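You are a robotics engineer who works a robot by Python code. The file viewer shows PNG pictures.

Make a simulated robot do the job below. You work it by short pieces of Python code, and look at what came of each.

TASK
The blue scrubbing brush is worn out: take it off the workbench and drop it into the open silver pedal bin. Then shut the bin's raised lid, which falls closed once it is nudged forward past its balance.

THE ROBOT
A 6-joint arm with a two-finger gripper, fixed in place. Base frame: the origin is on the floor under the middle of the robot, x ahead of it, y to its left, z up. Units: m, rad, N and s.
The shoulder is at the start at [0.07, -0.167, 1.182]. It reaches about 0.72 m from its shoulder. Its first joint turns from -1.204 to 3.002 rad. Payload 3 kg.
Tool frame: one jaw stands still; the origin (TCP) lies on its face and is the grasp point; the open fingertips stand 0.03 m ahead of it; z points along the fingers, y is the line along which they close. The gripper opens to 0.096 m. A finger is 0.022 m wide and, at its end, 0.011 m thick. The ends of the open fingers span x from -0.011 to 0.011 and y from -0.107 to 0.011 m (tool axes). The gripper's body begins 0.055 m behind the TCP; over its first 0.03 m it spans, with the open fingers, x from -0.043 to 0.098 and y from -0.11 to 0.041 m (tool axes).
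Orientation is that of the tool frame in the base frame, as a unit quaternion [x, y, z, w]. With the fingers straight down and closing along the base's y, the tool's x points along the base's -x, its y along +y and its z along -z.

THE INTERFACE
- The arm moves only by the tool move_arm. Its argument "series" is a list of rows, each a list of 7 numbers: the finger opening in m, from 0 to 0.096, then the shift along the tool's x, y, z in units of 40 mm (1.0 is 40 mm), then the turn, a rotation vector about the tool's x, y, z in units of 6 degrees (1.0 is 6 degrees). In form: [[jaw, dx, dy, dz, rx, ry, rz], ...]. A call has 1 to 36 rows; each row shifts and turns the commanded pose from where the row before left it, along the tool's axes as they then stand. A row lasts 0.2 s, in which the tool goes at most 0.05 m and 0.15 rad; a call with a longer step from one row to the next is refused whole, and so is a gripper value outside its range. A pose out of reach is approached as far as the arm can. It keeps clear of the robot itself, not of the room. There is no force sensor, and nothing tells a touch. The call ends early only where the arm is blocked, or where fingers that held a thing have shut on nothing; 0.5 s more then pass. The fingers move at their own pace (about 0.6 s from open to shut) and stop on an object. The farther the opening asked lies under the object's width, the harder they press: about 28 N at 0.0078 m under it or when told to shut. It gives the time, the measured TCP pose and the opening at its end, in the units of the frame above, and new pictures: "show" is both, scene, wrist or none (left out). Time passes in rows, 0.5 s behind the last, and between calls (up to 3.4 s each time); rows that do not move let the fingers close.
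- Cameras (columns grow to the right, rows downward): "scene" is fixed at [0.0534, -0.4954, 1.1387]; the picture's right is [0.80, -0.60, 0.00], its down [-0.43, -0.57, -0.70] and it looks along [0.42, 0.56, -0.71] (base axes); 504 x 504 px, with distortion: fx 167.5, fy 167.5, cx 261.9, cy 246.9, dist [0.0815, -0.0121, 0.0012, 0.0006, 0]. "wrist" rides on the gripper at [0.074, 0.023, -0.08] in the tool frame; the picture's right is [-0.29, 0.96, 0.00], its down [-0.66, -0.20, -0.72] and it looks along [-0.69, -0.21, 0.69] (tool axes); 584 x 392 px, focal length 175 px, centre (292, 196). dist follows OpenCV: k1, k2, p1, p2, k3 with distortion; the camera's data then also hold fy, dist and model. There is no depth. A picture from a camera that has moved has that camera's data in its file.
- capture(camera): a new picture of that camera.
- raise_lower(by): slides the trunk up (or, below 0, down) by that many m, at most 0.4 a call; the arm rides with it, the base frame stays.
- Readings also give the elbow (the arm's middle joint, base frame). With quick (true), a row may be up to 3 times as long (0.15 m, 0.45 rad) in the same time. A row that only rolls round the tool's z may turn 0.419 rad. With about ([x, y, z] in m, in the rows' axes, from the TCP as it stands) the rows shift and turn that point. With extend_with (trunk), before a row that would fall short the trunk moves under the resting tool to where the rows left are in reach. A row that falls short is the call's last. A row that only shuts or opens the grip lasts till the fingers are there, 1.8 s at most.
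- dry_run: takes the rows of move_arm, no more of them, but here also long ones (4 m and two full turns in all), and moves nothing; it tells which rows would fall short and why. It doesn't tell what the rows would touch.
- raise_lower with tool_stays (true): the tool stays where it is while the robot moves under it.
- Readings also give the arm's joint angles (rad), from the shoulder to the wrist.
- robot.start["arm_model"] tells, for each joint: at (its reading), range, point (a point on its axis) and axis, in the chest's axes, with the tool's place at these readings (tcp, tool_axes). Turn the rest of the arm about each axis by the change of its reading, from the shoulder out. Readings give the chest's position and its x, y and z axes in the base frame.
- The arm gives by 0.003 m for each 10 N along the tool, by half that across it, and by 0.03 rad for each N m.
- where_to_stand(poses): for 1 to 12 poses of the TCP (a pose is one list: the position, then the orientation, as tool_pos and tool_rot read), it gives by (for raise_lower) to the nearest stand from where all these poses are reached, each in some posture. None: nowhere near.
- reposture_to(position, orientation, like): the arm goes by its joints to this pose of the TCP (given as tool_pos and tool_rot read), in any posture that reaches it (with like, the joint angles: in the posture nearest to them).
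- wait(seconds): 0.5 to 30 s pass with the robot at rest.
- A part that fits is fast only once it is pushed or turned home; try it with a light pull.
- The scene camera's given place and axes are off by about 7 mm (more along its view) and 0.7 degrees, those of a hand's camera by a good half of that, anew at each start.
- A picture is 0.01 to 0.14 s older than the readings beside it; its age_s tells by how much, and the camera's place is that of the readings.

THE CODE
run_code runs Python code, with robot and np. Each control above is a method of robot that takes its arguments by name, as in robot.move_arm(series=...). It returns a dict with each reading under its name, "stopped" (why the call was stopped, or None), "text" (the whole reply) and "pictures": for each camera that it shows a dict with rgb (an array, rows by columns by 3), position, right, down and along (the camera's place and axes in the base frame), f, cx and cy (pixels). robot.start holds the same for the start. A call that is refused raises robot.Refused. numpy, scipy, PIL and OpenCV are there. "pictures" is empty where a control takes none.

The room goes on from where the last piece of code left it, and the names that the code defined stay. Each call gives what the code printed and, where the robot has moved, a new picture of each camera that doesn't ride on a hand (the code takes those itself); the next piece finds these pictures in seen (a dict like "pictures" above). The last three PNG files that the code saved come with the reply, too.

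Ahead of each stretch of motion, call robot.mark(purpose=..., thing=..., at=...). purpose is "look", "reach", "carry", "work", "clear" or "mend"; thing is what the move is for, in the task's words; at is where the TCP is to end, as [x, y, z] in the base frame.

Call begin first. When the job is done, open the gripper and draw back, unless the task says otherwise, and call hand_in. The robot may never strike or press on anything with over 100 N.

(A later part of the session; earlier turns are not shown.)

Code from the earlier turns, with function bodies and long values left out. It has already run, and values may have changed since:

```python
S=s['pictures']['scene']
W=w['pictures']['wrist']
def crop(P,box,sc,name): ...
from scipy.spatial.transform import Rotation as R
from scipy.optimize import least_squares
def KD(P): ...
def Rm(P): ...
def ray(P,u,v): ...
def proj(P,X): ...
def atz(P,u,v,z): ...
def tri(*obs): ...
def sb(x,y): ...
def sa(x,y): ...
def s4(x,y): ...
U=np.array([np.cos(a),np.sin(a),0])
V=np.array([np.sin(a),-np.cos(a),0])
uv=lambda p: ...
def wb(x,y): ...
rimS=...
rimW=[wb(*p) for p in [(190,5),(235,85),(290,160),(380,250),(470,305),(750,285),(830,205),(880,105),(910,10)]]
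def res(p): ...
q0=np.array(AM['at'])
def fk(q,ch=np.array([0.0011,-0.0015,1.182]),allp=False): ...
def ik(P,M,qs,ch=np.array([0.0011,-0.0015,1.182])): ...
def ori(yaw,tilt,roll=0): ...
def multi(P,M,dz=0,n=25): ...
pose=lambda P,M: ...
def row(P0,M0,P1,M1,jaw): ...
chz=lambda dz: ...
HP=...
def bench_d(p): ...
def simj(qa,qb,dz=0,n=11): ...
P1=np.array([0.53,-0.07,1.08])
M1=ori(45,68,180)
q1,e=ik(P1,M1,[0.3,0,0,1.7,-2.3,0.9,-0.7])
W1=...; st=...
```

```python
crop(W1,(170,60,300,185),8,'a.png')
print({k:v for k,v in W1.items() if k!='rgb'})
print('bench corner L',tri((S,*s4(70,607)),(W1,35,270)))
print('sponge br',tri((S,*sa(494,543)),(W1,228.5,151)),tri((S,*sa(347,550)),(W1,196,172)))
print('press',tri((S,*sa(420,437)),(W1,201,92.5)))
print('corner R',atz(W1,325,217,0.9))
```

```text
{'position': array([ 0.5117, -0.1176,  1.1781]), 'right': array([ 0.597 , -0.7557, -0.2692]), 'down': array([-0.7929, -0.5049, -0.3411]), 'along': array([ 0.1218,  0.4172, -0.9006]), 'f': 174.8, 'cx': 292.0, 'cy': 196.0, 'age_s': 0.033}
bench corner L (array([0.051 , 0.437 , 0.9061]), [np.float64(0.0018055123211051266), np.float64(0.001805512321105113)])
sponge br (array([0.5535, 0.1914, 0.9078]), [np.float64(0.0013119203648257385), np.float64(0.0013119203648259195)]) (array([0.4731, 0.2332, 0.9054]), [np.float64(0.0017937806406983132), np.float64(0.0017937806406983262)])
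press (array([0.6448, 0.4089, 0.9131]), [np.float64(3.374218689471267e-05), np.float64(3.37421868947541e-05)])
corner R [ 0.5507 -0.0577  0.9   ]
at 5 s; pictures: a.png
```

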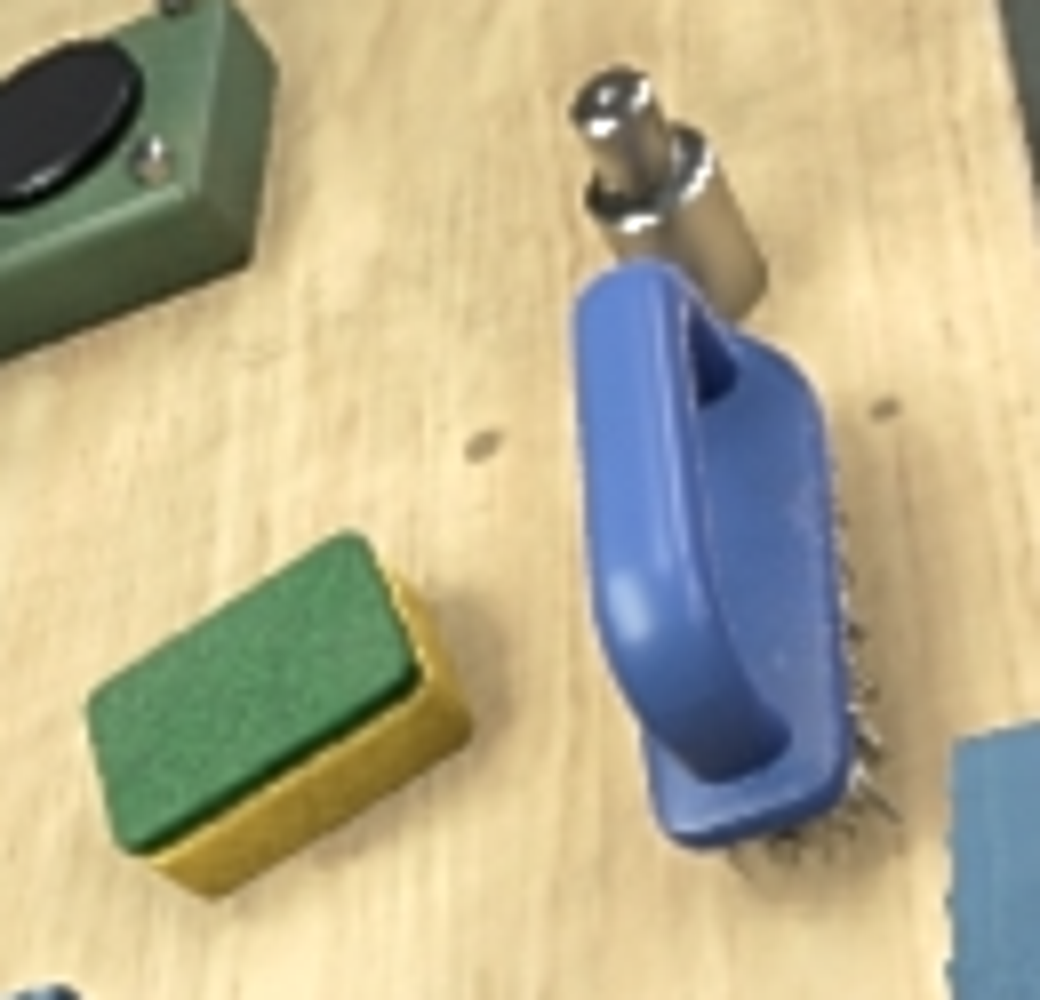

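```python
w8=lambda x,y:(170+x/8-.5,60+y/8-.5); s20=lambda x,y:(262+x/20-.5,112+y/20-.5)
for n,a_,b_ in [('near foot',(378,618),(735,778)),('far top',(398,210),(625,268)),('near body top',(372,655),(755,820)),('near body L',(262,655),(672,835)),('near body R',(482,660),(830,785)),('far R',(515,485),(805,385))]:
    X,e=tri((S,*s20(*a_)),(W1,*w8(*b_)));print(n,X,uv(X),np.round(e,4))
for z in (0.98,0.99):
    print(z,[uv(atz(W1,*w8(*p),z)).round(3) for p in [(575,320),(685,300),(592,580),(708,570),(630,280),(650,620)]])
print('pin',uv(atz(W1,*w8(720,280),0.906)))
```

```text
near foot [0.5711 0.0799 0.9447] [0.4616 0.3457 0.9447] [0.0016 0.0016]
far top [0.6437 0.1591 0.987 ] [0.5689 0.3407 0.987 ] [0.0017 0.0017]
near body top [0.5661 0.0737 0.94  ] [0.4536 0.3466 0.94  ] [0.0004 0.0004]
near body L [0.5535 0.0912 0.9381] [0.457  0.3253 0.9381] [0.0003 0.0003]
near body R [0.5823 0.0622 0.9397] [0.457  0.3661 0.9397] [0.0024 0.0024]
far R [0.6645 0.1417 0.942 ] [0.5714 0.3676 0.942 ] [0.0013 0.0013]
0.98 [array([0.567, 0.326, 0.98 ]), array([0.561, 0.353, 0.98 ]), array([0.491, 0.33 , 0.98 ]), array([0.485, 0.356, 0.98 ]), array([0.574, 0.34 , 0.98 ]), array([0.477, 0.343, 0.98 ])]
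0.99 [array([0.553, 0.332, 0.99 ]), array([0.547, 0.358, 0.99 ]), array([0.481, 0.336, 0.99 ]), array([0.474, 0.36 , 0.99 ]), array([0.559, 0.345, 0.99 ]), array([0.467, 0.348, 0.99 ])]
pin [0.6697 0.3307 0.906 ]
at 5 s; pictures: none, as the robot has not moved
```

```python
from scipy.spatial.transform import Slerp
from scipy.interpolate import PchipInterpolator
xyz=lambda u,v,z:u*U+v*V+np.array([0,0,z])
def plan(wps,step=0.035,rot=0.13,ease=True):
    Ps=np.array([w_[0] for w_ in wps],float);Rs=R.from_matrix([w_[1] for w_ in wps]);J=[w_[2] for w_ in wps]
    c=[0]
    for i in range(1,len(wps)): c.append(c[-1]+max(np.linalg.norm(Ps[i]-Ps[i-1])/step,(Rs[i-1].inv()*Rs[i]).magnitude()/rot,0.2))
    pi=PchipInterpolator(c,Ps);sl=Slerp(c,Rs);n=int(np.ceil(c[-1]))
    wt=np.r_[0.5,np.ones(max(n-1,0)),0.5] if ease else np.ones(n)
    ts=np.clip(np.r_[0,np.cumsum(wt)]/wt.sum()*c[-1],0,c[-1])
    poses=[(pi(t),sl(t).as_matrix(),np.interp(t,c,J)) for t in ts]
    return [row(poses[i][0],poses[i][1],*poses[i+1]) for i in range(len(ts)-1)],poses
cur=lambda:(np.array(st['tool_pos']),R.from_quat(st['tool_rot']).as_matrix())
MG=ori(47,55,180);PG=xyz(0.512,0.360,0.977)
PP=PG-0.075*MG[:,2]+0.010*MG[:,1]+np.array([0,0,0.005])
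rows,ps=plan([(*cur(),0.096),(PP,MG,0.07)])
rows2,_=plan([(PP,MG,0.07),(PG,MG,0.07)])
rows3,_=plan([(PG,MG,0.07),(PG+[-0.02,-0.03,0.06],MG,0.07)])
d=robot.dry_run(series=rows+rows2+rows3);print(d)
print(ik(PG,MG,st['joint angles']),ik(PP,MG,st['joint angles']))
if 'would fall short' not in d['text']:
    robot.mark(purpose='reach',thing='blue scrubbing brush',at=PP.tolist())
    st=robot.move_arm(series=rows,show='wrist');print(st['text']);W2=st['pictures']['wrist'];crop(W2,(150,20,400,290),4,'a.png')
```

```text
{'stopped': None, 'text': 'every row is in reach', 'every row is in reach': '', 'pictures': {}}
(array([ 0.7791, -0.2692,  0.    ,  1.0032, -2.7082,  1.0519, -0.775 ]), np.float64(1.2325102295349667e-07)) (array([ 0.6812, -0.184 ,  0.    ,  1.4052, -2.6701,  1.35  , -0.6812]), np.float64(1.3098468725786723e-08))
time_s: 6.8
tool_pos: [0.5827, 0.0541, 1.025]
tool_rot: [0.814, 0.352, 0.423, -0.186]
finger_gap: 0.0698
joint angles: [0.684, -0.187, 0.0, 1.401, -2.669, 1.349, -0.679]
elbow: [0.2545, -0.1198, 0.998]
joints allow a turn about the tool's z of: [3.665, -2.269]
trunk travel left (down, up): [-0.759, 0.181]
chest position: [0.0012, -0.0015, 1.1821]
chest axes: [[1.0, 0.0, -0.0009], [0.0, 1.0, 0.0009], [0.0009, -0.0009, 1.0]]
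at 7 s; pictures: scene, a.png
```

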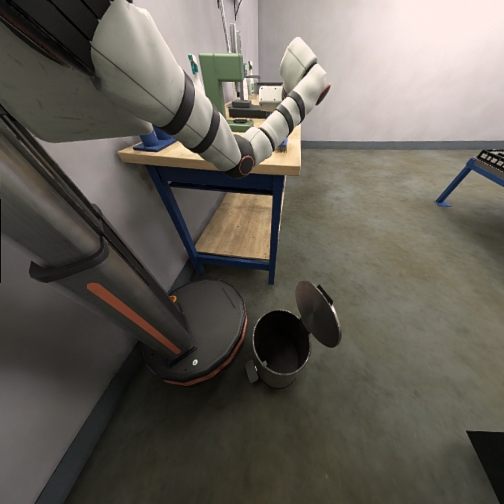

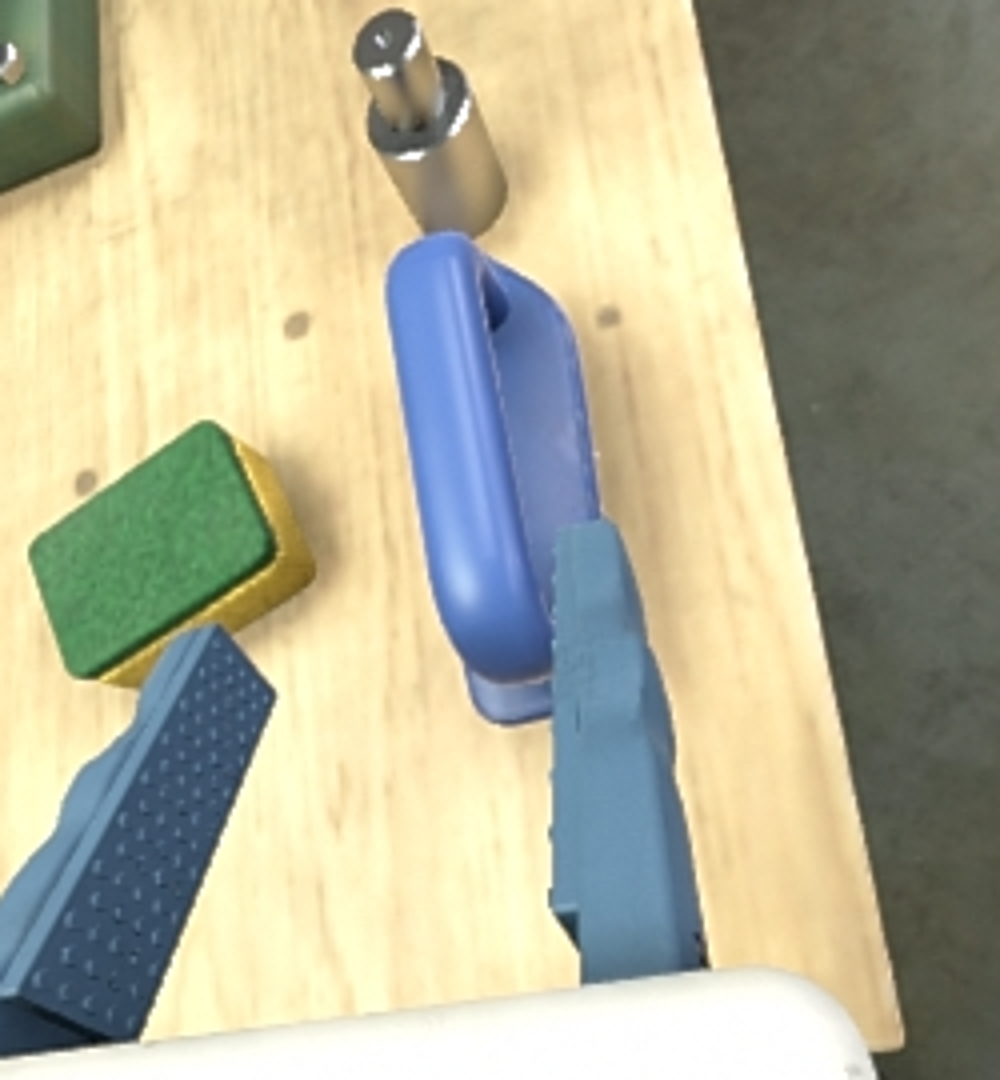

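```python
w4=lambda x,y:(150+x/4-.5,20+y/4-.5)
for n,a_,b_ in [('knot1',(483,445),(297,324)),('knot2',(885,408),(609,316)),('near foot',(735,778),(522,684)),('far top',(625,268),(428,236)),('sponge',(470,735),(315,578))]:
    X,e=tri((W1,*w8(*a_)),(W2,*w4(*b_)));print(n,uv(X),np.round(e,4))
for z in (0.975,0.985):
    print(z,[uv(atz(W2,*w4(*p),z)).round(3) for p in [(388,300),(483,290),(405,440),(506,430),(425,570),(527,560)]])
P,M=cur();print('fingertip proj',(proj(W2,[P+M@np.array(h) for h in [(.011,0,.03),(.011,.011,.03),(.011,-.07,.03),(-.011,-.07,.03)]])+.5-[150,20])*4)
```

```text
knot1 [0.6582 0.2401 0.888 ] [0.001 0.001]
knot2 [0.61   0.3755 0.8969] [0.0013 0.0013]
near foot [0.4719 0.3376 0.9323] [0.001 0.001]
far top [0.5944 0.3349 0.9695] [0.0017 0.0017]
sponge [0.5362 0.2462 0.8981] [0.0009 0.0009]
0.975 [array([0.574, 0.325, 0.975]), array([0.568, 0.352, 0.975]), array([0.532, 0.326, 0.975]), array([0.527, 0.353, 0.975]), array([0.496, 0.328, 0.975]), array([0.493, 0.355, 0.975])]
0.985 [array([0.565, 0.33 , 0.985]), array([0.559, 0.355, 0.985]), array([0.526, 0.331, 0.985]), array([0.521, 0.356, 0.985]), array([0.492, 0.332, 0.985]), array([0.488, 0.357, 0.985])]
fingertip proj [[549.3284 516.4636]
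 [609.1277 500.1257]
 [215.8635 607.5701]
 [279.8201 683.1297]]
at 7 s; pictures: none, as the robot has not moved
```

```python
PG=xyz(0.518,0.355,0.974)
rows,_=plan([(*cur(),0.07),(PG-0.025*MG[:,2]+0.006*MG[:,1],MG,0.06),(PG,MG,0.05)],step=0.025)
print(robot.dry_run(series=rows)['text'])
robot.mark(purpose='reach',thing='blue scrubbing brush',at=PG.tolist())
st=robot.move_arm(series=rows+[[0,0,0,0,0,0,0]],show='wrist');print(st['text']);crop(st['pictures']['wrist'],(130,40,400,310),3,'a.png')
if st['stopped'] is None and 0.015<st['finger_gap']<0.035:
    PL=PG+np.array([0,0,0.06])-0.03*U
    rows,_=plan([(*cur(),0),(PG+[0,0,0.025]-0.004*U,MG,0),(PL,MG,0)],step=0.028)
    robot.mark(purpose='carry',thing='blue scrubbing brush',at=PL.tolist())
    st=robot.move_arm(series=rows,show='wrist');print(st['text']);crop(st['pictures']['wrist'],(130,40,400,310),3,'b.png')
```

```text
every row is in reach
time_s: 9.2
tool_pos: [0.6169, 0.113, 0.9751]
tool_rot: [0.813, 0.355, 0.423, -0.185]
finger_gap: 0.0254
joint angles: [0.782, -0.288, 0.0, 0.988, -2.728, 1.035, -0.771]
elbow: [0.2669, -0.0912, 1.0228]
joints allow a turn about the tool's z of: [3.665, -2.094]
trunk travel left (down, up): [-0.759, 0.181]
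chest position: [0.0016, 0.0001, 1.1819]
chest axes: [[1.0, 0.0, -0.0013], [0.0, 1.0, 0.0005], [0.0013, -0.0005, 1.0]]
time_s: 10.4
tool_pos: [0.5966, 0.0917, 1.0336]
tool_rot: [0.814, 0.355, 0.422, -0.185]
finger_gap: 0.0254
joint angles: [0.768, -0.276, 0.0, 1.267, -2.759, 1.286, -0.667]
elbow: [0.2654, -0.0956, 1.0165]
joints allow a turn about the tool's z of: [3.665, -2.269]
trunk travel left (down, up): [-0.759, 0.181]
chest position: [0.0015, -0.0001, 1.1819]
chest axes: [[1.0, 0.0, -0.0012], [0.0, 1.0, 0.0006], [0.0012, -0.0006, 1.0]]
at 10 s; pictures: scene, a.png, b.png
```

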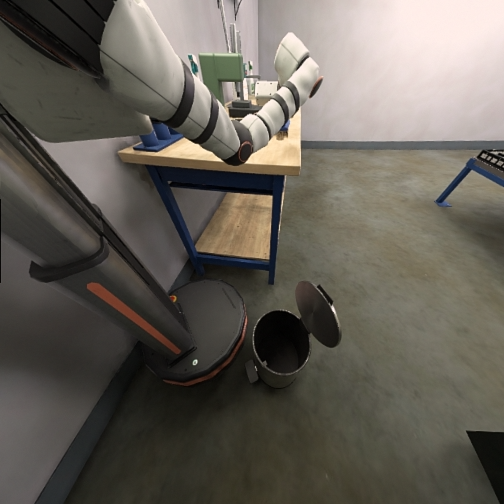

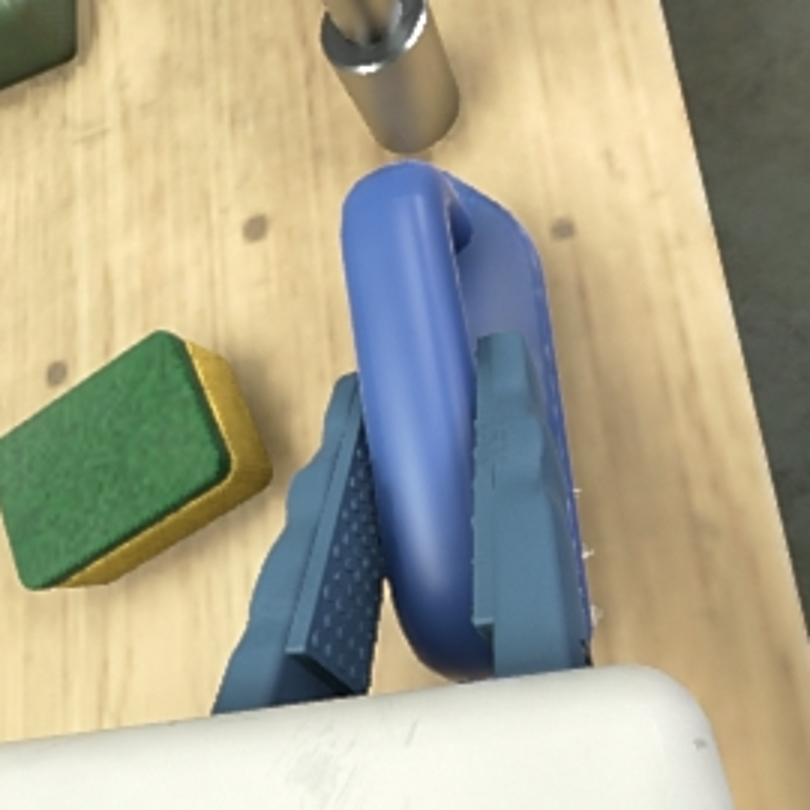

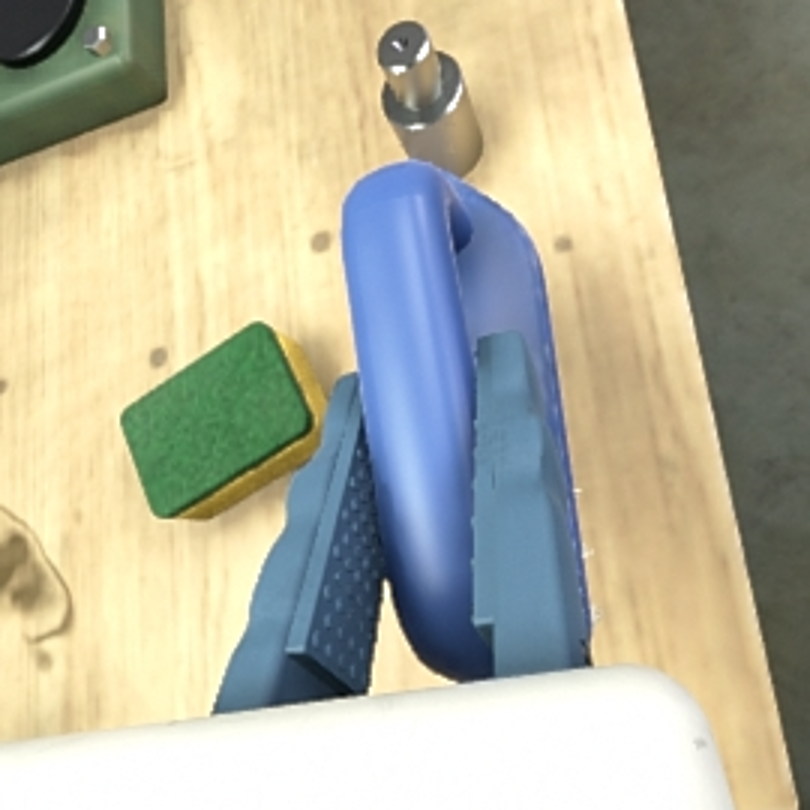

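```python
BC=np.array([0.261,-0.3537,0.347]);LC=np.array([0.39,-0.3822,0.4768])
N=np.r_[(LC-BC)[:2],0];N/=np.linalg.norm(N);T=np.cross([0,0,1],N);print(N,np.degrees(np.arctan2(N[1],N[0])))
Z=np.array([0,0,1.]);lean=np.radians(6.5);LU=np.cos(lean)*Z+np.sin(lean)*N;LN=np.cos(lean)*N-np.sin(lean)*Z
def lid_d(p):
    d=p-LC;n=d@LN;return np.hypot(max(np.hypot(d@T,d@LU)-0.135,0),max(-n,n-0.025,0))
def rim_d(p):
    r_=np.linalg.norm((p-BC)[:2]);return np.hypot(r_-0.12,max(p[2]-BC[2],0))
BP=np.array([[du*.574+dz*.819,y,du*.819-dz*.574] for du in(-.065,0,.078) for dz in(-.078,-.03,.012) for y in(-.045,.02)])
HB=np.array([[x,y,z] for x in(-.043,.03,.098) for y in(-.11,-.035,.041) for z in(-.055,-.10)]+[[x,y,z] for x in(-.045,.045) for y in(-.05,.05) for z in(-.15,-.22)])
def check(ps,dz,q,pts,every=2):
    for i,(p,m,j) in enumerate(ps):
        q,e=ik(p,m,q,chz(dz));A=[p+m@h for h in pts]
        if i%every==0 or i==len(ps)-1: print(i,p.round(3),q.round(2),round(e,3),'elb',fk(q,chz(dz),True)[2][3].round(2),'bench %.3f lid %.3f rim %.3f'%tuple(min(map(f,A)) for f in(bench_d,lid_d,rim_d)))
    return q
MD=ori(50,8,180)
PD=BC-0.012*N-MD@np.array([-0.022,-0.0125,0.03]);PD[2]=0.38;print(PD)
PA=PD+[0,0,0.25]
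wps=[(*cur(),0),([0.53,-0.10,1.025],ori(45,52,180),0),([0.41,-0.25,0.89],ori(45,35,180),0),(PA+[0.015,0.005,0.07],ori(50,13,180),0),(PA,MD,0)]
rowsC,ps=plan(wps,step=0.04)
print(len(rowsC),robot.dry_run(series=rowsC)['text'])
q=check(ps,0,st['joint angles'],np.r_[BP,HB])
for k in (0.05,0.1,0.15,0.2,0.25): check([(PA-[0,0,k],MD,0)],-k,q,np.r_[BP,HB])
```

```text
[ 0.9765 -0.2157  0.    ] -12.458246440004878
[ 0.2702 -0.3457  0.38  ]
20 every row is in reach
0 [0.597 0.092 1.034] [ 0.77 -0.27  0.    1.26 -2.75  1.29 -0.67] 0.0 elb [ 0.27 -0.1   1.02] bench 0.045 lid 0.521 rim 0.713
2 [0.58  0.029 1.033] [ 0.69 -0.12  0.    1.44 -2.62  1.41 -0.66] 0.0 elb [ 0.26 -0.14  1.  ] bench 0.043 lid 0.478 rim 0.684
4 [ 0.554 -0.047  1.029] [ 0.61  0.13  0.    1.6  -2.41  1.48 -0.61] 0.0 elb [ 0.24 -0.2   0.98] bench 0.039 lid 0.430 rim 0.651
6 [ 0.524 -0.112  1.023] [ 0.52  0.39  0.    1.7  -2.18  1.48 -0.57] 0.0 elb [ 0.21 -0.27  0.98] bench 0.030 lid 0.390 rim 0.626
8 [ 0.485 -0.169  0.989] [ 0.35  0.65  0.    1.75 -1.98  1.41 -0.58] 0.0 elb [ 0.17 -0.33  1.  ] bench 0.051 lid 0.338 rim 0.584
10 [ 0.442 -0.218  0.934] [ 0.07  0.91  0.    1.77 -1.8   1.21 -0.66] 0.0 elb [ 0.11 -0.37  1.02] bench 0.103 lid 0.273 rim 0.515
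12 [ 0.4   -0.259  0.877] [-0.2   1.1   0.    1.74 -1.67  1.   -0.78] 0.0 elb [ 0.07 -0.4   1.06] bench 0.162 lid 0.200 rim 0.438
14 [ 0.354 -0.296  0.82 ] [-0.42  1.18  0.    1.67 -1.61  0.87 -0.93] 0.0 elb [ 0.05 -0.41  1.08] bench 0.225 lid 0.126 rim 0.368
16 [ 0.311 -0.327  0.757] [-0.48  1.06  0.    1.54 -1.74  0.89 -1.06] 0.0 elb [ 0.04 -0.4   1.06] bench 0.276 lid 0.089 rim 0.304
18 [ 0.282 -0.342  0.689] [-0.39  0.84  0.    1.35 -1.98  0.95 -1.19] 0.0 elb [ 0.03 -0.36  1.01] bench 0.295 lid 0.093 rim 0.243
20 [ 0.27  -0.346  0.63 ] [-0.26  0.67  0.    1.1  -2.16  0.92 -1.32] 0.0 elb [ 0.04 -0.33  0.98] bench 0.300 lid 0.090 rim 0.189
0 [ 0.27  -0.346  0.58 ] [-0.26  0.67  0.    1.1  -2.16  0.92 -1.32] 0.0 elb [ 0.04 -0.33  0.93] bench 0.300 lid 0.080 rim 0.144
0 [ 0.27  -0.346  0.53 ] [-0.26  0.67  0.    1.1  -2.16  0.92 -1.32] 0.0 elb [ 0.04 -0.33  0.88] bench 0.300 lid 0.061 rim 0.105
0 [ 0.27  -0.346  0.48 ] [-0.26  0.67  0.    1.1  -2.16  0.92 -1.32] 0.0 elb [ 0.04 -0.33  0.83] bench 0.300 lid 0.055 rim 0.079
0 [ 0.27  -0.346  0.43 ] [-0.26  0.67  0.    1.1  -2.16  0.92 -1.32] 0.0 elb [ 0.04 -0.33  0.78] bench 0.300 lid 0.049 rim 0.048
0 [ 0.27  -0.346  0.38 ] [-0.26  0.67  0.    1.1  -2.16  0.92 -1.32] 0.0 elb [ 0.04 -0.33  0.73] bench 0.300 lid 0.044 rim 0.034
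at 10 s; pictures: scene
```

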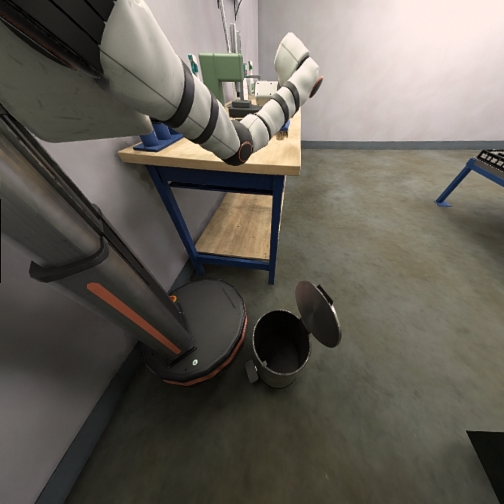

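```python
MD=ori(25,8,180)
PD=BC-0.012*N-MD@np.array([-0.022,-0.0125,0.03]);PD[2]=0.38;print(PD)
PA=PD+[0,0,0.22]
wps=[(*cur(),0),([0.56,-0.10,1.03],ori(38,52,180),0),([0.46,-0.21,0.87],ori(28,32,180),0),(PA+[0.025,0.03,0.085],ori(25,14,180),0),(PA,MD,0)]
rowsC,ps=plan(wps,step=0.04)
print(len(rowsC),robot.dry_run(series=rowsC)['text'],np.linalg.norm(np.array(rowsC)[:,1:4],axis=1).max()*.04)
q=check(ps,0,st['joint angles'],np.r_[BP,HB],1)
for k in (0.05,0.1,0.15,0.19,0.22): check([(PA-[0,0,k],MD,0)],-k,q,np.r_[BP,HB])
```

```text
[ 0.2705 -0.355   0.38  ]
21 every row is in reach 0.045849587833381875
0 [0.597 0.092 1.034] [ 0.77 -0.27  0.    1.26 -2.75  1.29 -0.67] 0.0 elb [ 0.27 -0.1   1.02] bench 0.045 lid 0.521 rim 0.713
1 [0.595 0.068 1.034] [ 0.75 -0.22  0.    1.32 -2.72  1.32 -0.66] 0.0 elb [ 0.27 -0.11  1.01] bench 0.045 lid 0.506 rim 0.703
2 [0.59  0.024 1.033] [ 0.71 -0.11  0.    1.41 -2.64  1.38 -0.63] 0.0 elb [ 0.26 -0.14  1.  ] bench 0.044 lid 0.478 rim 0.685
3 [ 0.583 -0.017  1.033] [ 0.68  0.01  0.    1.49 -2.55  1.42 -0.6 ] 0.0 elb [ 0.26 -0.17  1.  ] bench 0.043 lid 0.454 rim 0.670
4 [ 0.575 -0.054  1.032] [ 0.65  0.12  0.    1.55 -2.47  1.44 -0.56] 0.0 elb [ 0.25 -0.2   0.99] bench 0.041 lid 0.433 rim 0.657
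5 [ 0.565 -0.086  1.031] [ 0.61  0.23  0.    1.6  -2.39  1.44 -0.52] 0.0 elb [ 0.24 -0.23  0.99] bench 0.039 lid 0.416 rim 0.646
6 [ 0.554 -0.112  1.027] [ 0.59  0.32  0.    1.64 -2.34  1.46 -0.48] 0.0 elb [ 0.23 -0.25  0.99] bench 0.033 lid 0.401 rim 0.636
7 [ 0.54  -0.135  1.009] [ 0.53  0.39  0.    1.68 -2.31  1.48 -0.45] 0.0 elb [ 0.22 -0.27  0.99] bench 0.011 lid 0.375 rim 0.615
8 [ 0.523 -0.155  0.979] [ 0.44  0.47  0.    1.71 -2.29  1.46 -0.42] 0.0 elb [ 0.2  -0.28  0.98] bench 0.012 lid 0.341 rim 0.583
9 [ 0.503 -0.173  0.943] [ 0.33  0.53  0.    1.74 -2.28  1.41 -0.41] 0.0 elb [ 0.17 -0.3   0.98] bench 0.031 lid 0.303 rim 0.544
10 [ 0.483 -0.191  0.906] [ 0.22  0.59  0.    1.75 -2.27  1.36 -0.4 ] 0.0 elb [ 0.14 -0.31  0.97] bench 0.047 lid 0.263 rim 0.501
11 [ 0.462 -0.208  0.873] [ 0.12  0.64  0.    1.75 -2.27  1.31 -0.38] 0.0 elb [ 0.12 -0.32  0.98] bench 0.073 lid 0.223 rim 0.456
12 [ 0.44  -0.226  0.846] [ 0.02  0.7   0.    1.74 -2.24  1.24 -0.39] 0.0 elb [ 0.1  -0.34  0.98] bench 0.102 lid 0.185 rim 0.418
13 [ 0.415 -0.244  0.821] [-0.08  0.77  0.    1.73 -2.2   1.16 -0.4 ] 0.0 elb [ 0.08 -0.35  0.99] bench 0.125 lid 0.146 rim 0.381
14 [ 0.388 -0.261  0.796] [-0.19  0.83  0.    1.71 -2.16  1.08 -0.41] 0.0 elb [ 0.06 -0.36  1.  ] bench 0.151 lid 0.110 rim 0.348
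15 [ 0.361 -0.278  0.771] [-0.29  0.87  0.    1.68 -2.13  1.   -0.44] 0.0 elb [ 0.05 -0.37  1.01] bench 0.178 lid 0.082 rim 0.317
16 [ 0.336 -0.294  0.745] [-0.36  0.88  0.    1.63 -2.11  0.94 -0.48] 0.0 elb [ 0.04 -0.37  1.02] bench 0.203 lid 0.071 rim 0.289
17 [ 0.314 -0.309  0.718] [-0.4   0.85  0.    1.55 -2.11  0.9  -0.55] 0.0 elb [ 0.03 -0.36  1.01] bench 0.225 lid 0.075 rim 0.262
18 [ 0.297 -0.324  0.688] [-0.4   0.8   0.    1.44 -2.13  0.88 -0.64] 0.0 elb [ 0.03 -0.35  1.  ] bench 0.243 lid 0.070 rim 0.235
19 [ 0.284 -0.337  0.655] [-0.34  0.72  0.    1.28 -2.15  0.86 -0.76] 0.0 elb [ 0.03 -0.34  0.99] bench 0.259 lid 0.064 rim 0.207
20 [ 0.274 -0.349  0.619] [-0.25  0.64  0.    1.06 -2.18  0.82 -0.91] 0.0 elb [ 0.04 -0.32  0.97] bench 0.271 lid 0.068 rim 0.178
21 [ 0.271 -0.355  0.6  ] [-0.19  0.6   0.    0.93 -2.19  0.79 -0.99] 0.0 elb [ 0.06 -0.31  0.96] bench 0.277 lid 0.069 rim 0.164
0 [ 0.271 -0.355  0.55 ] [-0.19  0.6   0.    0.93 -2.19  0.79 -0.99] 0.0 elb [ 0.06 -0.31  0.91] bench 0.277 lid 0.043 rim 0.122
0 [ 0.271 -0.355  0.5  ] [-0.19  0.6   0.    0.93 -2.19  0.79 -0.99] 0.0 elb [ 0.06 -0.31  0.86] bench 0.277 lid 0.037 rim 0.091
0 [ 0.271 -0.355  0.45 ] [-0.19  0.6   0.    0.93 -2.19  0.79 -0.99] 0.0 elb [ 0.06 -0.31  0.81] bench 0.277 lid 0.031 rim 0.067
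0 [ 0.271 -0.355  0.41 ] [-0.19  0.6   0.    0.93 -2.19  0.79 -0.99] 0.0 elb [ 0.06 -0.31  0.77] bench 0.277 lid 0.027 rim 0.042
0 [ 0.271 -0.355  0.38 ] [-0.19  0.6   0.    0.93 -2.19  0.79 -0.99] 0.0 elb [ 0.06 -0.31  0.74] bench 0.277 lid 0.023 rim 0.033
at 10 s; pictures: scene
```

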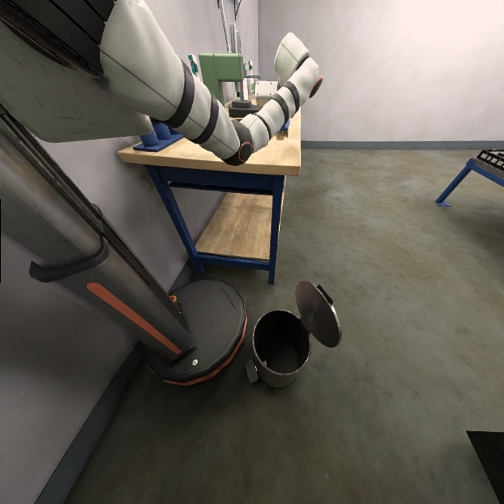

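```python
MD=ori(42,8,180)
PD=BC-0.010*N-MD@np.array([-0.022,-0.0125,0.03]);PD[2]=0.38;print(PD)
PA=PD+[0,0,0.22]
wps=[(*cur(),0),([0.555,-0.17,1.035],ori(32,52,180),0),([0.46,-0.24,0.86],ori(26,32,180),0),(PA+[0.025,0.035,0.085],ori(33,14,180),0),(PA,MD,0)]
rowsC,ps=plan(wps,step=0.039)
d=robot.dry_run(series=rowsC);mx=np.linalg.norm(np.array(rowsC)[:,1:4],axis=1).max()*.04;print(len(rowsC),d['text'],mx)
q=check(ps,0,st['joint angles'],np.r_[BP,HB],2)
cl=[min(f(p+m@h) for p,m,j in ps for h in np.r_[BP,HB]) for f in (bench_d,lid_d)];print(cl)
if 'every row' in d['text'] and min(cl)>0.035 and mx<0.05:
    robot.mark(purpose='carry',thing='blue scrubbing brush',at=PD.tolist())
    st=robot.move_arm(series=rowsC,show='both');print(st['text']);W3=st['pictures']['wrist'];crop(W3,(0,0,584,392),2,'a.png');crop(st['pictures']['scene'],(180,220,380,420),5,'b.png')
```

```text
[ 0.2727 -0.349   0.38  ]
23 every row is in reach 0.04780613733207873
0 [0.597 0.092 1.034] [ 0.77 -0.27  0.    1.26 -2.75  1.29 -0.67] 0.0 elb [ 0.27 -0.1   1.02] bench 0.045 lid 0.521 rim 0.713
2 [0.594 0.019 1.034] [ 0.72 -0.09  0.    1.4  -2.62  1.37 -0.63] 0.0 elb [ 0.26 -0.14  1.  ] bench 0.045 lid 0.477 rim 0.686
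4 [ 0.584 -0.066  1.035] [ 0.67  0.15  0.    1.51 -2.44  1.41 -0.57] 0.0 elb [ 0.25 -0.21  1.  ] bench 0.045 lid 0.432 rim 0.659
6 [ 0.569 -0.133  1.035] [ 0.61  0.37  0.    1.58 -2.28  1.39 -0.5 ] 0.0 elb [ 0.23 -0.26  1.  ] bench 0.049 lid 0.401 rim 0.642
8 [ 0.551 -0.177  1.033] [ 0.56  0.54  0.    1.64 -2.19  1.38 -0.42] 0.0 elb [ 0.21 -0.3   1.  ] bench 0.061 lid 0.383 rim 0.631
10 [ 0.523 -0.205  0.984] [ 0.42  0.64  0.    1.68 -2.16  1.37 -0.39] 0.0 elb [ 0.18 -0.32  1.  ] bench 0.063 lid 0.331 rim 0.582
12 [ 0.485 -0.226  0.904] [ 0.19  0.7   0.    1.69 -2.18  1.27 -0.4 ] 0.0 elb [ 0.14 -0.34  0.99] bench 0.080 lid 0.249 rim 0.494
14 [ 0.444 -0.249  0.839] [ 0.01  0.75  0.    1.67 -2.18  1.17 -0.44] 0.0 elb [ 0.1  -0.34  0.99] bench 0.115 lid 0.170 rim 0.409
16 [ 0.39  -0.27   0.788] [-0.18  0.82  0.    1.65 -2.12  1.06 -0.51] 0.0 elb [ 0.06 -0.36  1.  ] bench 0.159 lid 0.100 rim 0.340
18 [ 0.336 -0.291  0.739] [-0.35  0.85  0.    1.6  -2.1   0.96 -0.61] 0.0 elb [ 0.04 -0.36  1.01] bench 0.208 lid 0.069 rim 0.283
20 [ 0.297 -0.315  0.683] [-0.37  0.76  0.    1.42 -2.13  0.92 -0.8 ] 0.0 elb [ 0.03 -0.35  1.  ] bench 0.249 lid 0.076 rim 0.229
22 [ 0.276 -0.342  0.618] [-0.23  0.62  0.    1.04 -2.17  0.86 -1.2 ] 0.0 elb [ 0.05 -0.32  0.97] bench 0.289 lid 0.076 rim 0.176
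23 [ 0.273 -0.349  0.6  ] [-0.16  0.59  0.    0.9  -2.18  0.84 -1.31] 0.0 elb [ 0.06 -0.31  0.96] bench 0.298 lid 0.077 rim 0.163
[np.float64(0.0445622002550933), np.float64(0.0692271431344394)]
time_s: 16.1
tool_pos: [0.2729, -0.3499, 0.5977]
tool_rot: [0.931, 0.357, 0.068, -0.024]
finger_gap: 0.0254
joint angles: [-0.159, 0.581, 0.0, 0.895, -2.18, 0.827, -1.312]
elbow: [0.0602, -0.3114, 0.9612]
joints allow a turn about the tool's z of: [4.189, -1.571]
trunk travel left (down, up): [-0.759, 0.181]
chest position: [-0.0006, -0.0026, 1.1815]
chest axes: [[1.0, 0.0, 0.0001], [0.0, 1.0, 0.0024], [-0.0001, -0.0024, 1.0]]
at 16 s; pictures: scene, a.png, b.png
```

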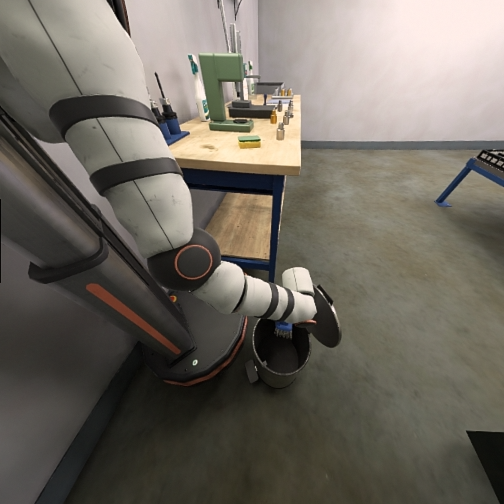

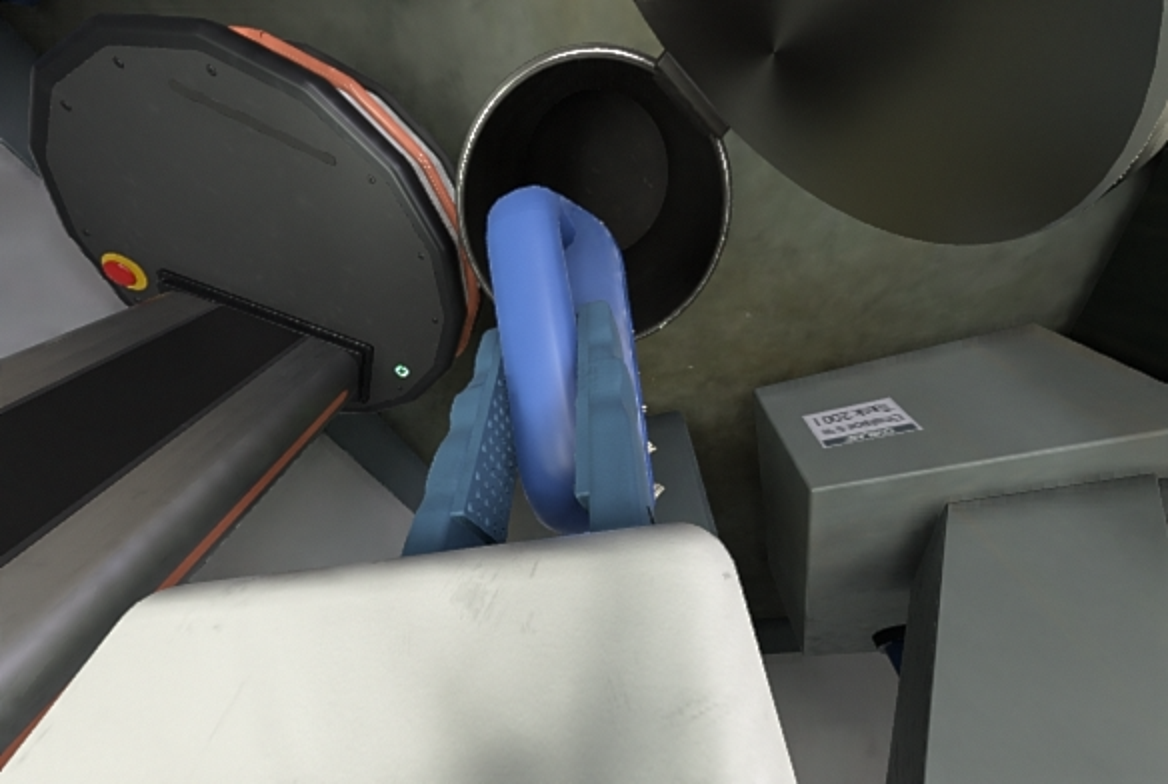

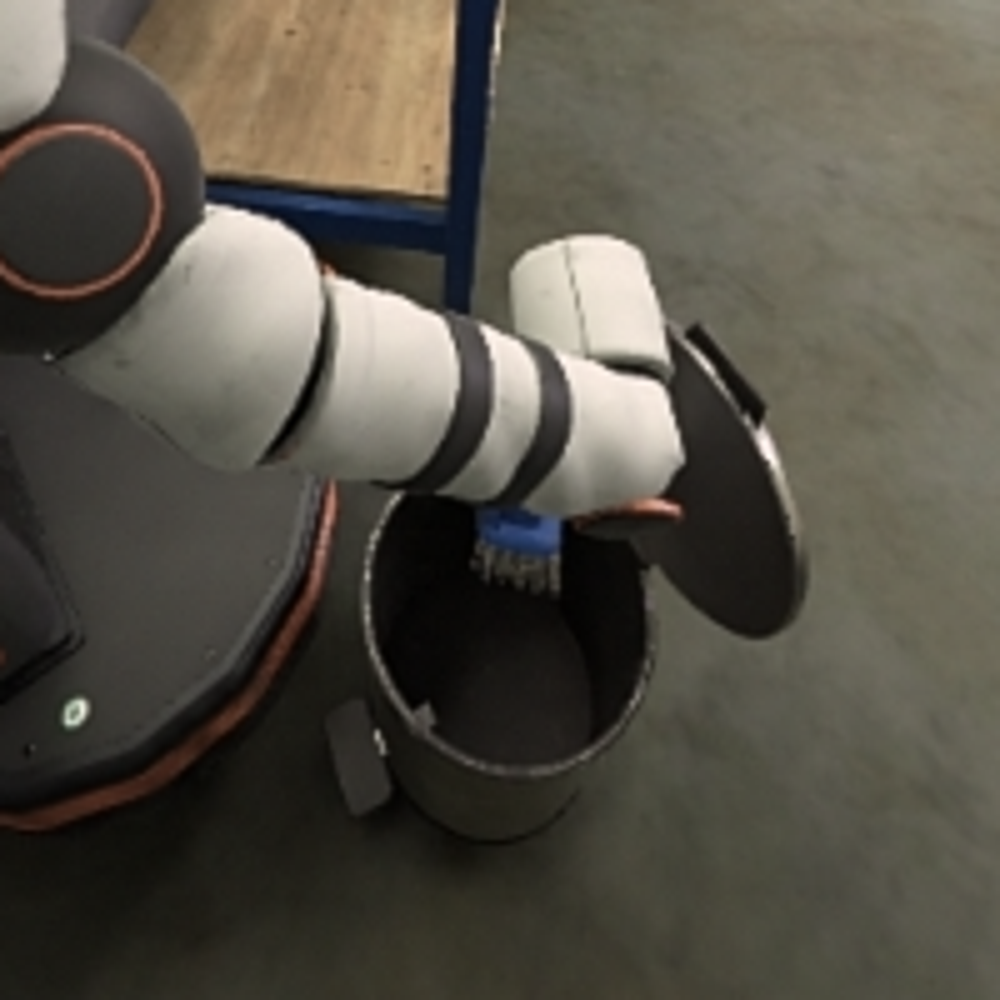

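```python
w2=lambda x,y:(x/2-.5,y/2-.5)
rim3=[w2(*p) for p in [(600,50),(540,62),(490,103),(462,160),(460,220),(480,280),(650,333),(700,290),(728,220),(726,160),(645,60)]]
def res(p): return [np.linalg.norm(atz(P,*q,p[2])[:2]-p[:2])-p[3] for P,L in((S,rimS),(W,rimW),(W3,rim3)) for q in L]
r=least_squares(res,[0.26,-0.35,0.35,0.12]);print(r.x,np.abs(r.fun).max())
print('lid centre',tri((S,*sb(583,330)),(W,*wb(560,438)),(W3,*w2(775,55))))
print('hinge',tri((S,*sb(495,375)),(W,262,46),(W3,*w2(661,58))),tri((S,*sb(555,480)),(W,234.5,47.5),(W3,*w2(725,133))))
P,M=cur()
print('brush radial',max(np.linalg.norm((P+M@h-BC)[:2]) for h in BP),'camera lid dist',lid_d(np.array(W3['position'])-[0,0,0.21]))
```

```text
[ 0.2595 -0.3531  0.3491  0.1202] 0.003989483716481973
lid centre (array([ 0.388 , -0.382 ,  0.4767]), [np.float64(0.0012617066991298098), np.float64(0.0025784165819848), np.float64(0.0037091091515311604)])
hinge (array([ 0.3841, -0.3468,  0.3501]), [np.float64(0.0006617401472428946), np.float64(0.004084400888267301), np.float64(0.003913387013350521)]) (array([ 0.3673, -0.4125,  0.3533]), [np.float64(0.0011475865395232214), np.float64(0.0033415814098493356), np.float64(0.0024497337474840837)])
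brush radial 0.09839583685397928 camera lid dist 0.06645290450006845
at 16 s; pictures: none, as the robot has not moved
```

```python
robot.mark(purpose='carry',thing='blue scrubbing brush',at=(cur()[0]-[0,0,0.21]).tolist())
st=robot.raise_lower(by=-0.21);print(st['text'])
crop(robot.capture(camera='wrist')['pictures']['wrist'],(0,0,584,392),2,'a.png')
if st['stopped'] is None and np.linalg.norm(cur()[0]-PD)<0.02:
    robot.mark(purpose='clear',thing='blue scrubbing brush',at=cur()[0].tolist())
    st=robot.move_arm(series=[[0.06,0,0,0,0,0,0]],show='wrist');print(st['text']);crop(st['pictures']['wrist'],(0,0,584,392),2,'b.png')
```

```text
time_s: 19.0
tool_pos: [0.2737, -0.3496, 0.3887]
tool_rot: [0.931, 0.357, 0.068, -0.024]
finger_gap: 0.0254
joint angles: [-0.168, 0.586, 0.0, 0.909, -2.18, 0.833, -1.304]
elbow: [0.0626, -0.3099, 0.7521]
trunk travel left (down, up): [-0.549, 0.391]
chest position: [0.0004, -0.0034, 0.9708]
chest axes: [[1.0, 0.0, 0.0001], [0.0, 1.0, 0.0026], [-0.0001, -0.0026, 1.0]]
time_s: 19.5
tool_pos: [0.2742, -0.3493, 0.3887]
tool_rot: [0.931, 0.357, 0.069, -0.025]
finger_gap: 0.0608
joint angles: [-0.161, 0.583, 0.0, 0.899, -2.178, 0.831, -1.311]
elbow: [0.0619, -0.3126, 0.7532]
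joints allow a turn about the tool's z of: [4.189, -1.571]
trunk travel left (down, up): [-0.549, 0.391]
chest position: [0.001, -0.0022, 0.9707]
chest axes: [[1.0, 0.0, 0.0002], [0.0, 1.0, 0.0022], [-0.0002, -0.0022, 1.0]]
at 20 s; pictures: scene, a.png, b.png
```

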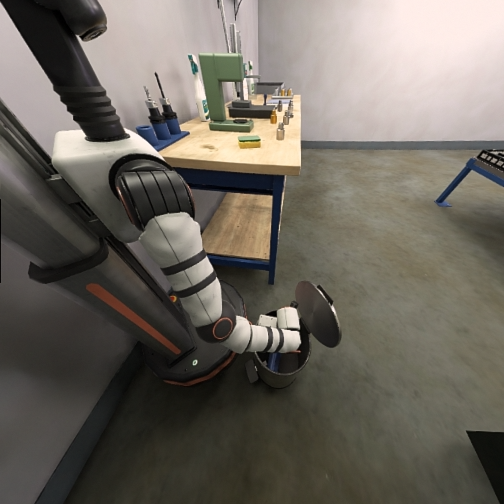

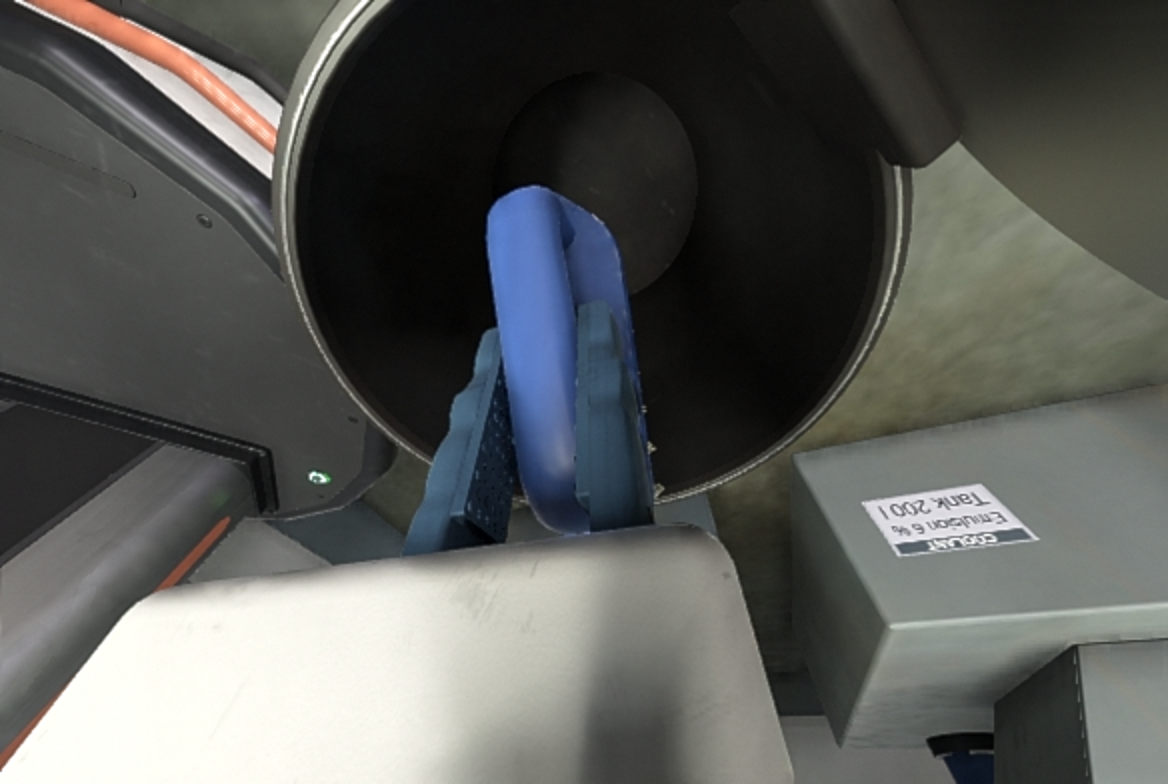

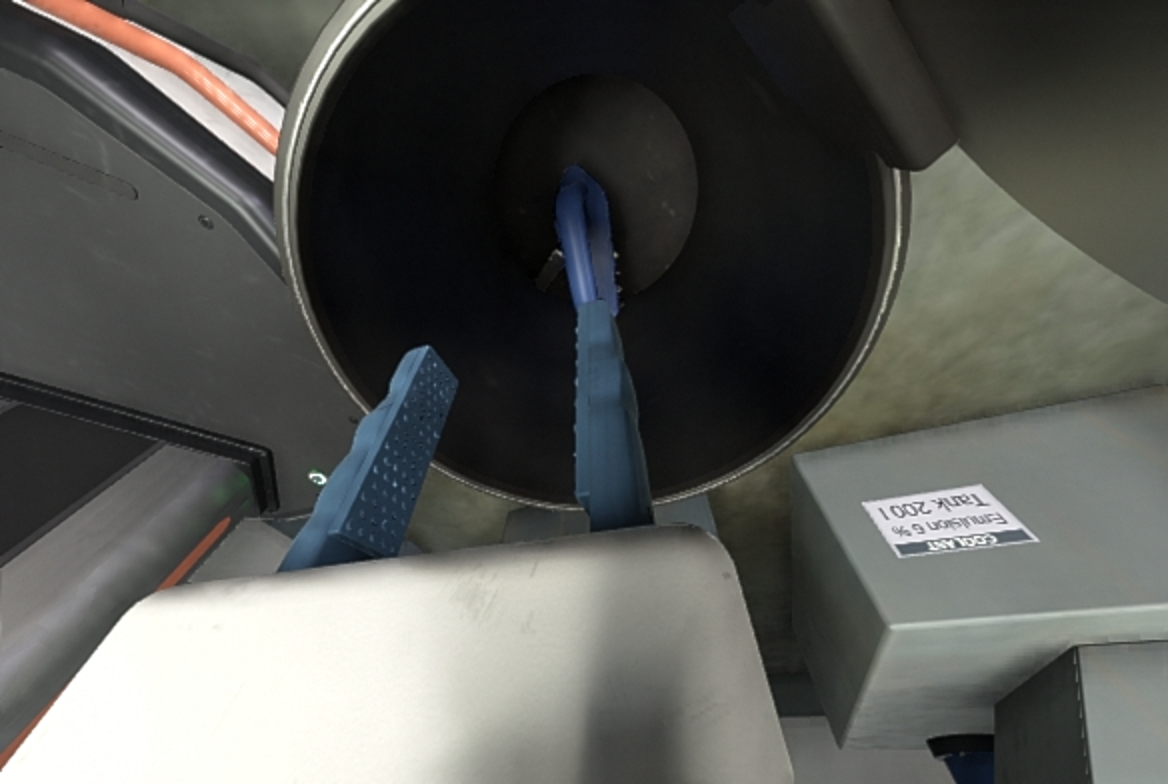

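```python
crop(robot.capture(camera='wrist')['pictures']['wrist'],(220,10,380,170),5,'c.png')
LC=np.array([0.389,-0.382,0.4767])
ML=ori(-12.5,5,180)
lp=lambda n,z:np.r_[(LC+n*N-0.008*T)[:2],z]
FP=np.array([[x,y,z] for x in(-.011,.011) for y in(-.04,.011) for z in(0.03,0,-.03)])
P,M=cur()
wps=[(P,M,0.06),(P+[0.005,0,0.17],ori(38,8,180),0.04),(lp(-0.055,0.67),ori(15,7,180),0.02),(lp(0.03,0.69),ori(0,6,180),0.016),(lp(0.085,0.655),ori(-10,5,180),0.016),(lp(0.085,0.60),ML,0.016)]
rowsL,ps=plan(wps,step=0.04)
d=robot.dry_run(series=rowsL);mx=np.linalg.norm(np.array(rowsL)[:,1:4],axis=1).max()*.04;print(len(rowsL),d['text'],mx)
q=check(ps,-0.211,st['joint angles'],np.r_[FP,HB],1)
cl=min(lid_d(p+m@h) for p,m,j in ps for h in np.r_[FP,HB]);print(cl)
if 'every row' in d['text'] and cl>0.025 and mx<0.05:
    robot.mark(purpose='reach',thing="bin's raised lid",at=wps[-1][0].tolist())
    st=robot.move_arm(series=rowsL,show='both');print(st['text']);W4=st['pictures']['wrist'];crop(W4,(0,0,584,392),2,'a.png');crop(st['pictures']['scene'],(200,220,400,420),5,'b.png')
```

```text
14 would fall short: row 6, 7 (row 6: the arm can't take that pose from this posture; short by 0.028 m and 0.087 rad; another posture of the arm reaches the last pose; with extend_with the robot looks for a place from which the rows are in reach) 0.04369735424079288
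0 [ 0.274 -0.349  0.389] [-0.16  0.59  0.    0.89 -2.17  0.83 -1.32] 0.0 elb [ 0.06 -0.31  0.75] bench 0.297 lid 0.032 rim 0.077
1 [ 0.274 -0.349  0.409] [-0.23  0.64  0.    1.04 -2.16  0.88 -1.22] 0.0 elb [ 0.05 -0.32  0.76] bench 0.296 lid 0.034 rim 0.083
2 [ 0.275 -0.349  0.45 ] [-0.33  0.76  0.    1.26 -2.13  0.94 -1.04] 0.0 elb [ 0.03 -0.35  0.78] bench 0.294 lid 0.037 rim 0.106
3 [ 0.276 -0.349  0.489] [-0.43  0.9   0.    1.43 -2.06  0.97 -0.88] 0.0 elb [ 0.03 -0.37  0.81] bench 0.292 lid 0.039 rim 0.136
4 [ 0.277 -0.349  0.526] [-0.52  1.08  0.    1.57 -1.95  0.94 -0.74] 0.0 elb [ 0.03 -0.4   0.85] bench 0.289 lid 0.041 rim 0.169
5 [ 0.28  -0.349  0.563] [-0.68  1.36  0.    1.68 -1.77  0.8  -0.58] 0.0 elb [ 0.06 -0.42  0.91] bench 0.285 lid 0.048 rim 0.202
6 [ 0.289 -0.355  0.603] [-0.73  1.58  0.    1.71 -1.62  0.74 -0.38] 0.015 elb [ 0.09 -0.43  0.96] bench 0.270 lid 0.067 rim 0.239
7 [ 0.307 -0.366  0.641] [-0.56  1.58  0.    1.69 -1.6   0.92 -0.28] 0.025 elb [ 0.09 -0.43  0.96] bench 0.255 lid 0.080 rim 0.271
8 [ 0.33  -0.377  0.668] [-0.44  1.57  0.    1.65 -1.58  1.04 -0.2 ] 0.02 elb [ 0.1  -0.43  0.96] bench 0.239 lid 0.063 rim 0.293
9 [ 0.361 -0.385  0.681] [-0.36  1.57  0.    1.61 -1.57  1.1  -0.13] 0.0 elb [ 0.1  -0.43  0.96] bench 0.223 lid 0.049 rim 0.303
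10 [ 0.402 -0.393  0.689] [-0.76  2.03  0.    1.47 -1.01  0.76 -0.19] 0.0 elb [ 0.17 -0.4   1.04] bench 0.216 lid 0.049 rim 0.311
11 [ 0.441 -0.402  0.684] [-0.96  2.22  0.    1.29 -0.65  0.7  -0.27] 0.0 elb [ 0.22 -0.38  1.04] bench 0.225 lid 0.047 rim 0.310
12 [ 0.47  -0.408  0.657] [-1.15  2.33  0.    1.15 -0.4   0.68 -0.31] 0.007 elb [ 0.25 -0.36  1.02] bench 0.234 lid 0.041 rim 0.293
13 [ 0.47  -0.408  0.622] [-1.15  2.3   0.    1.23 -0.46  0.57 -0.23] 0.03 elb [ 0.24 -0.36  1.02] bench 0.235 lid 0.037 rim 0.260
14 [ 0.47  -0.408  0.6  ] [-1.15  2.28  0.    1.27 -0.5   0.52 -0.19] 0.047 elb [ 0.24 -0.37  1.01] bench 0.236 lid 0.035 rim 0.239
0.031838571968492727
at 20 s; pictures: scene, c.png
```

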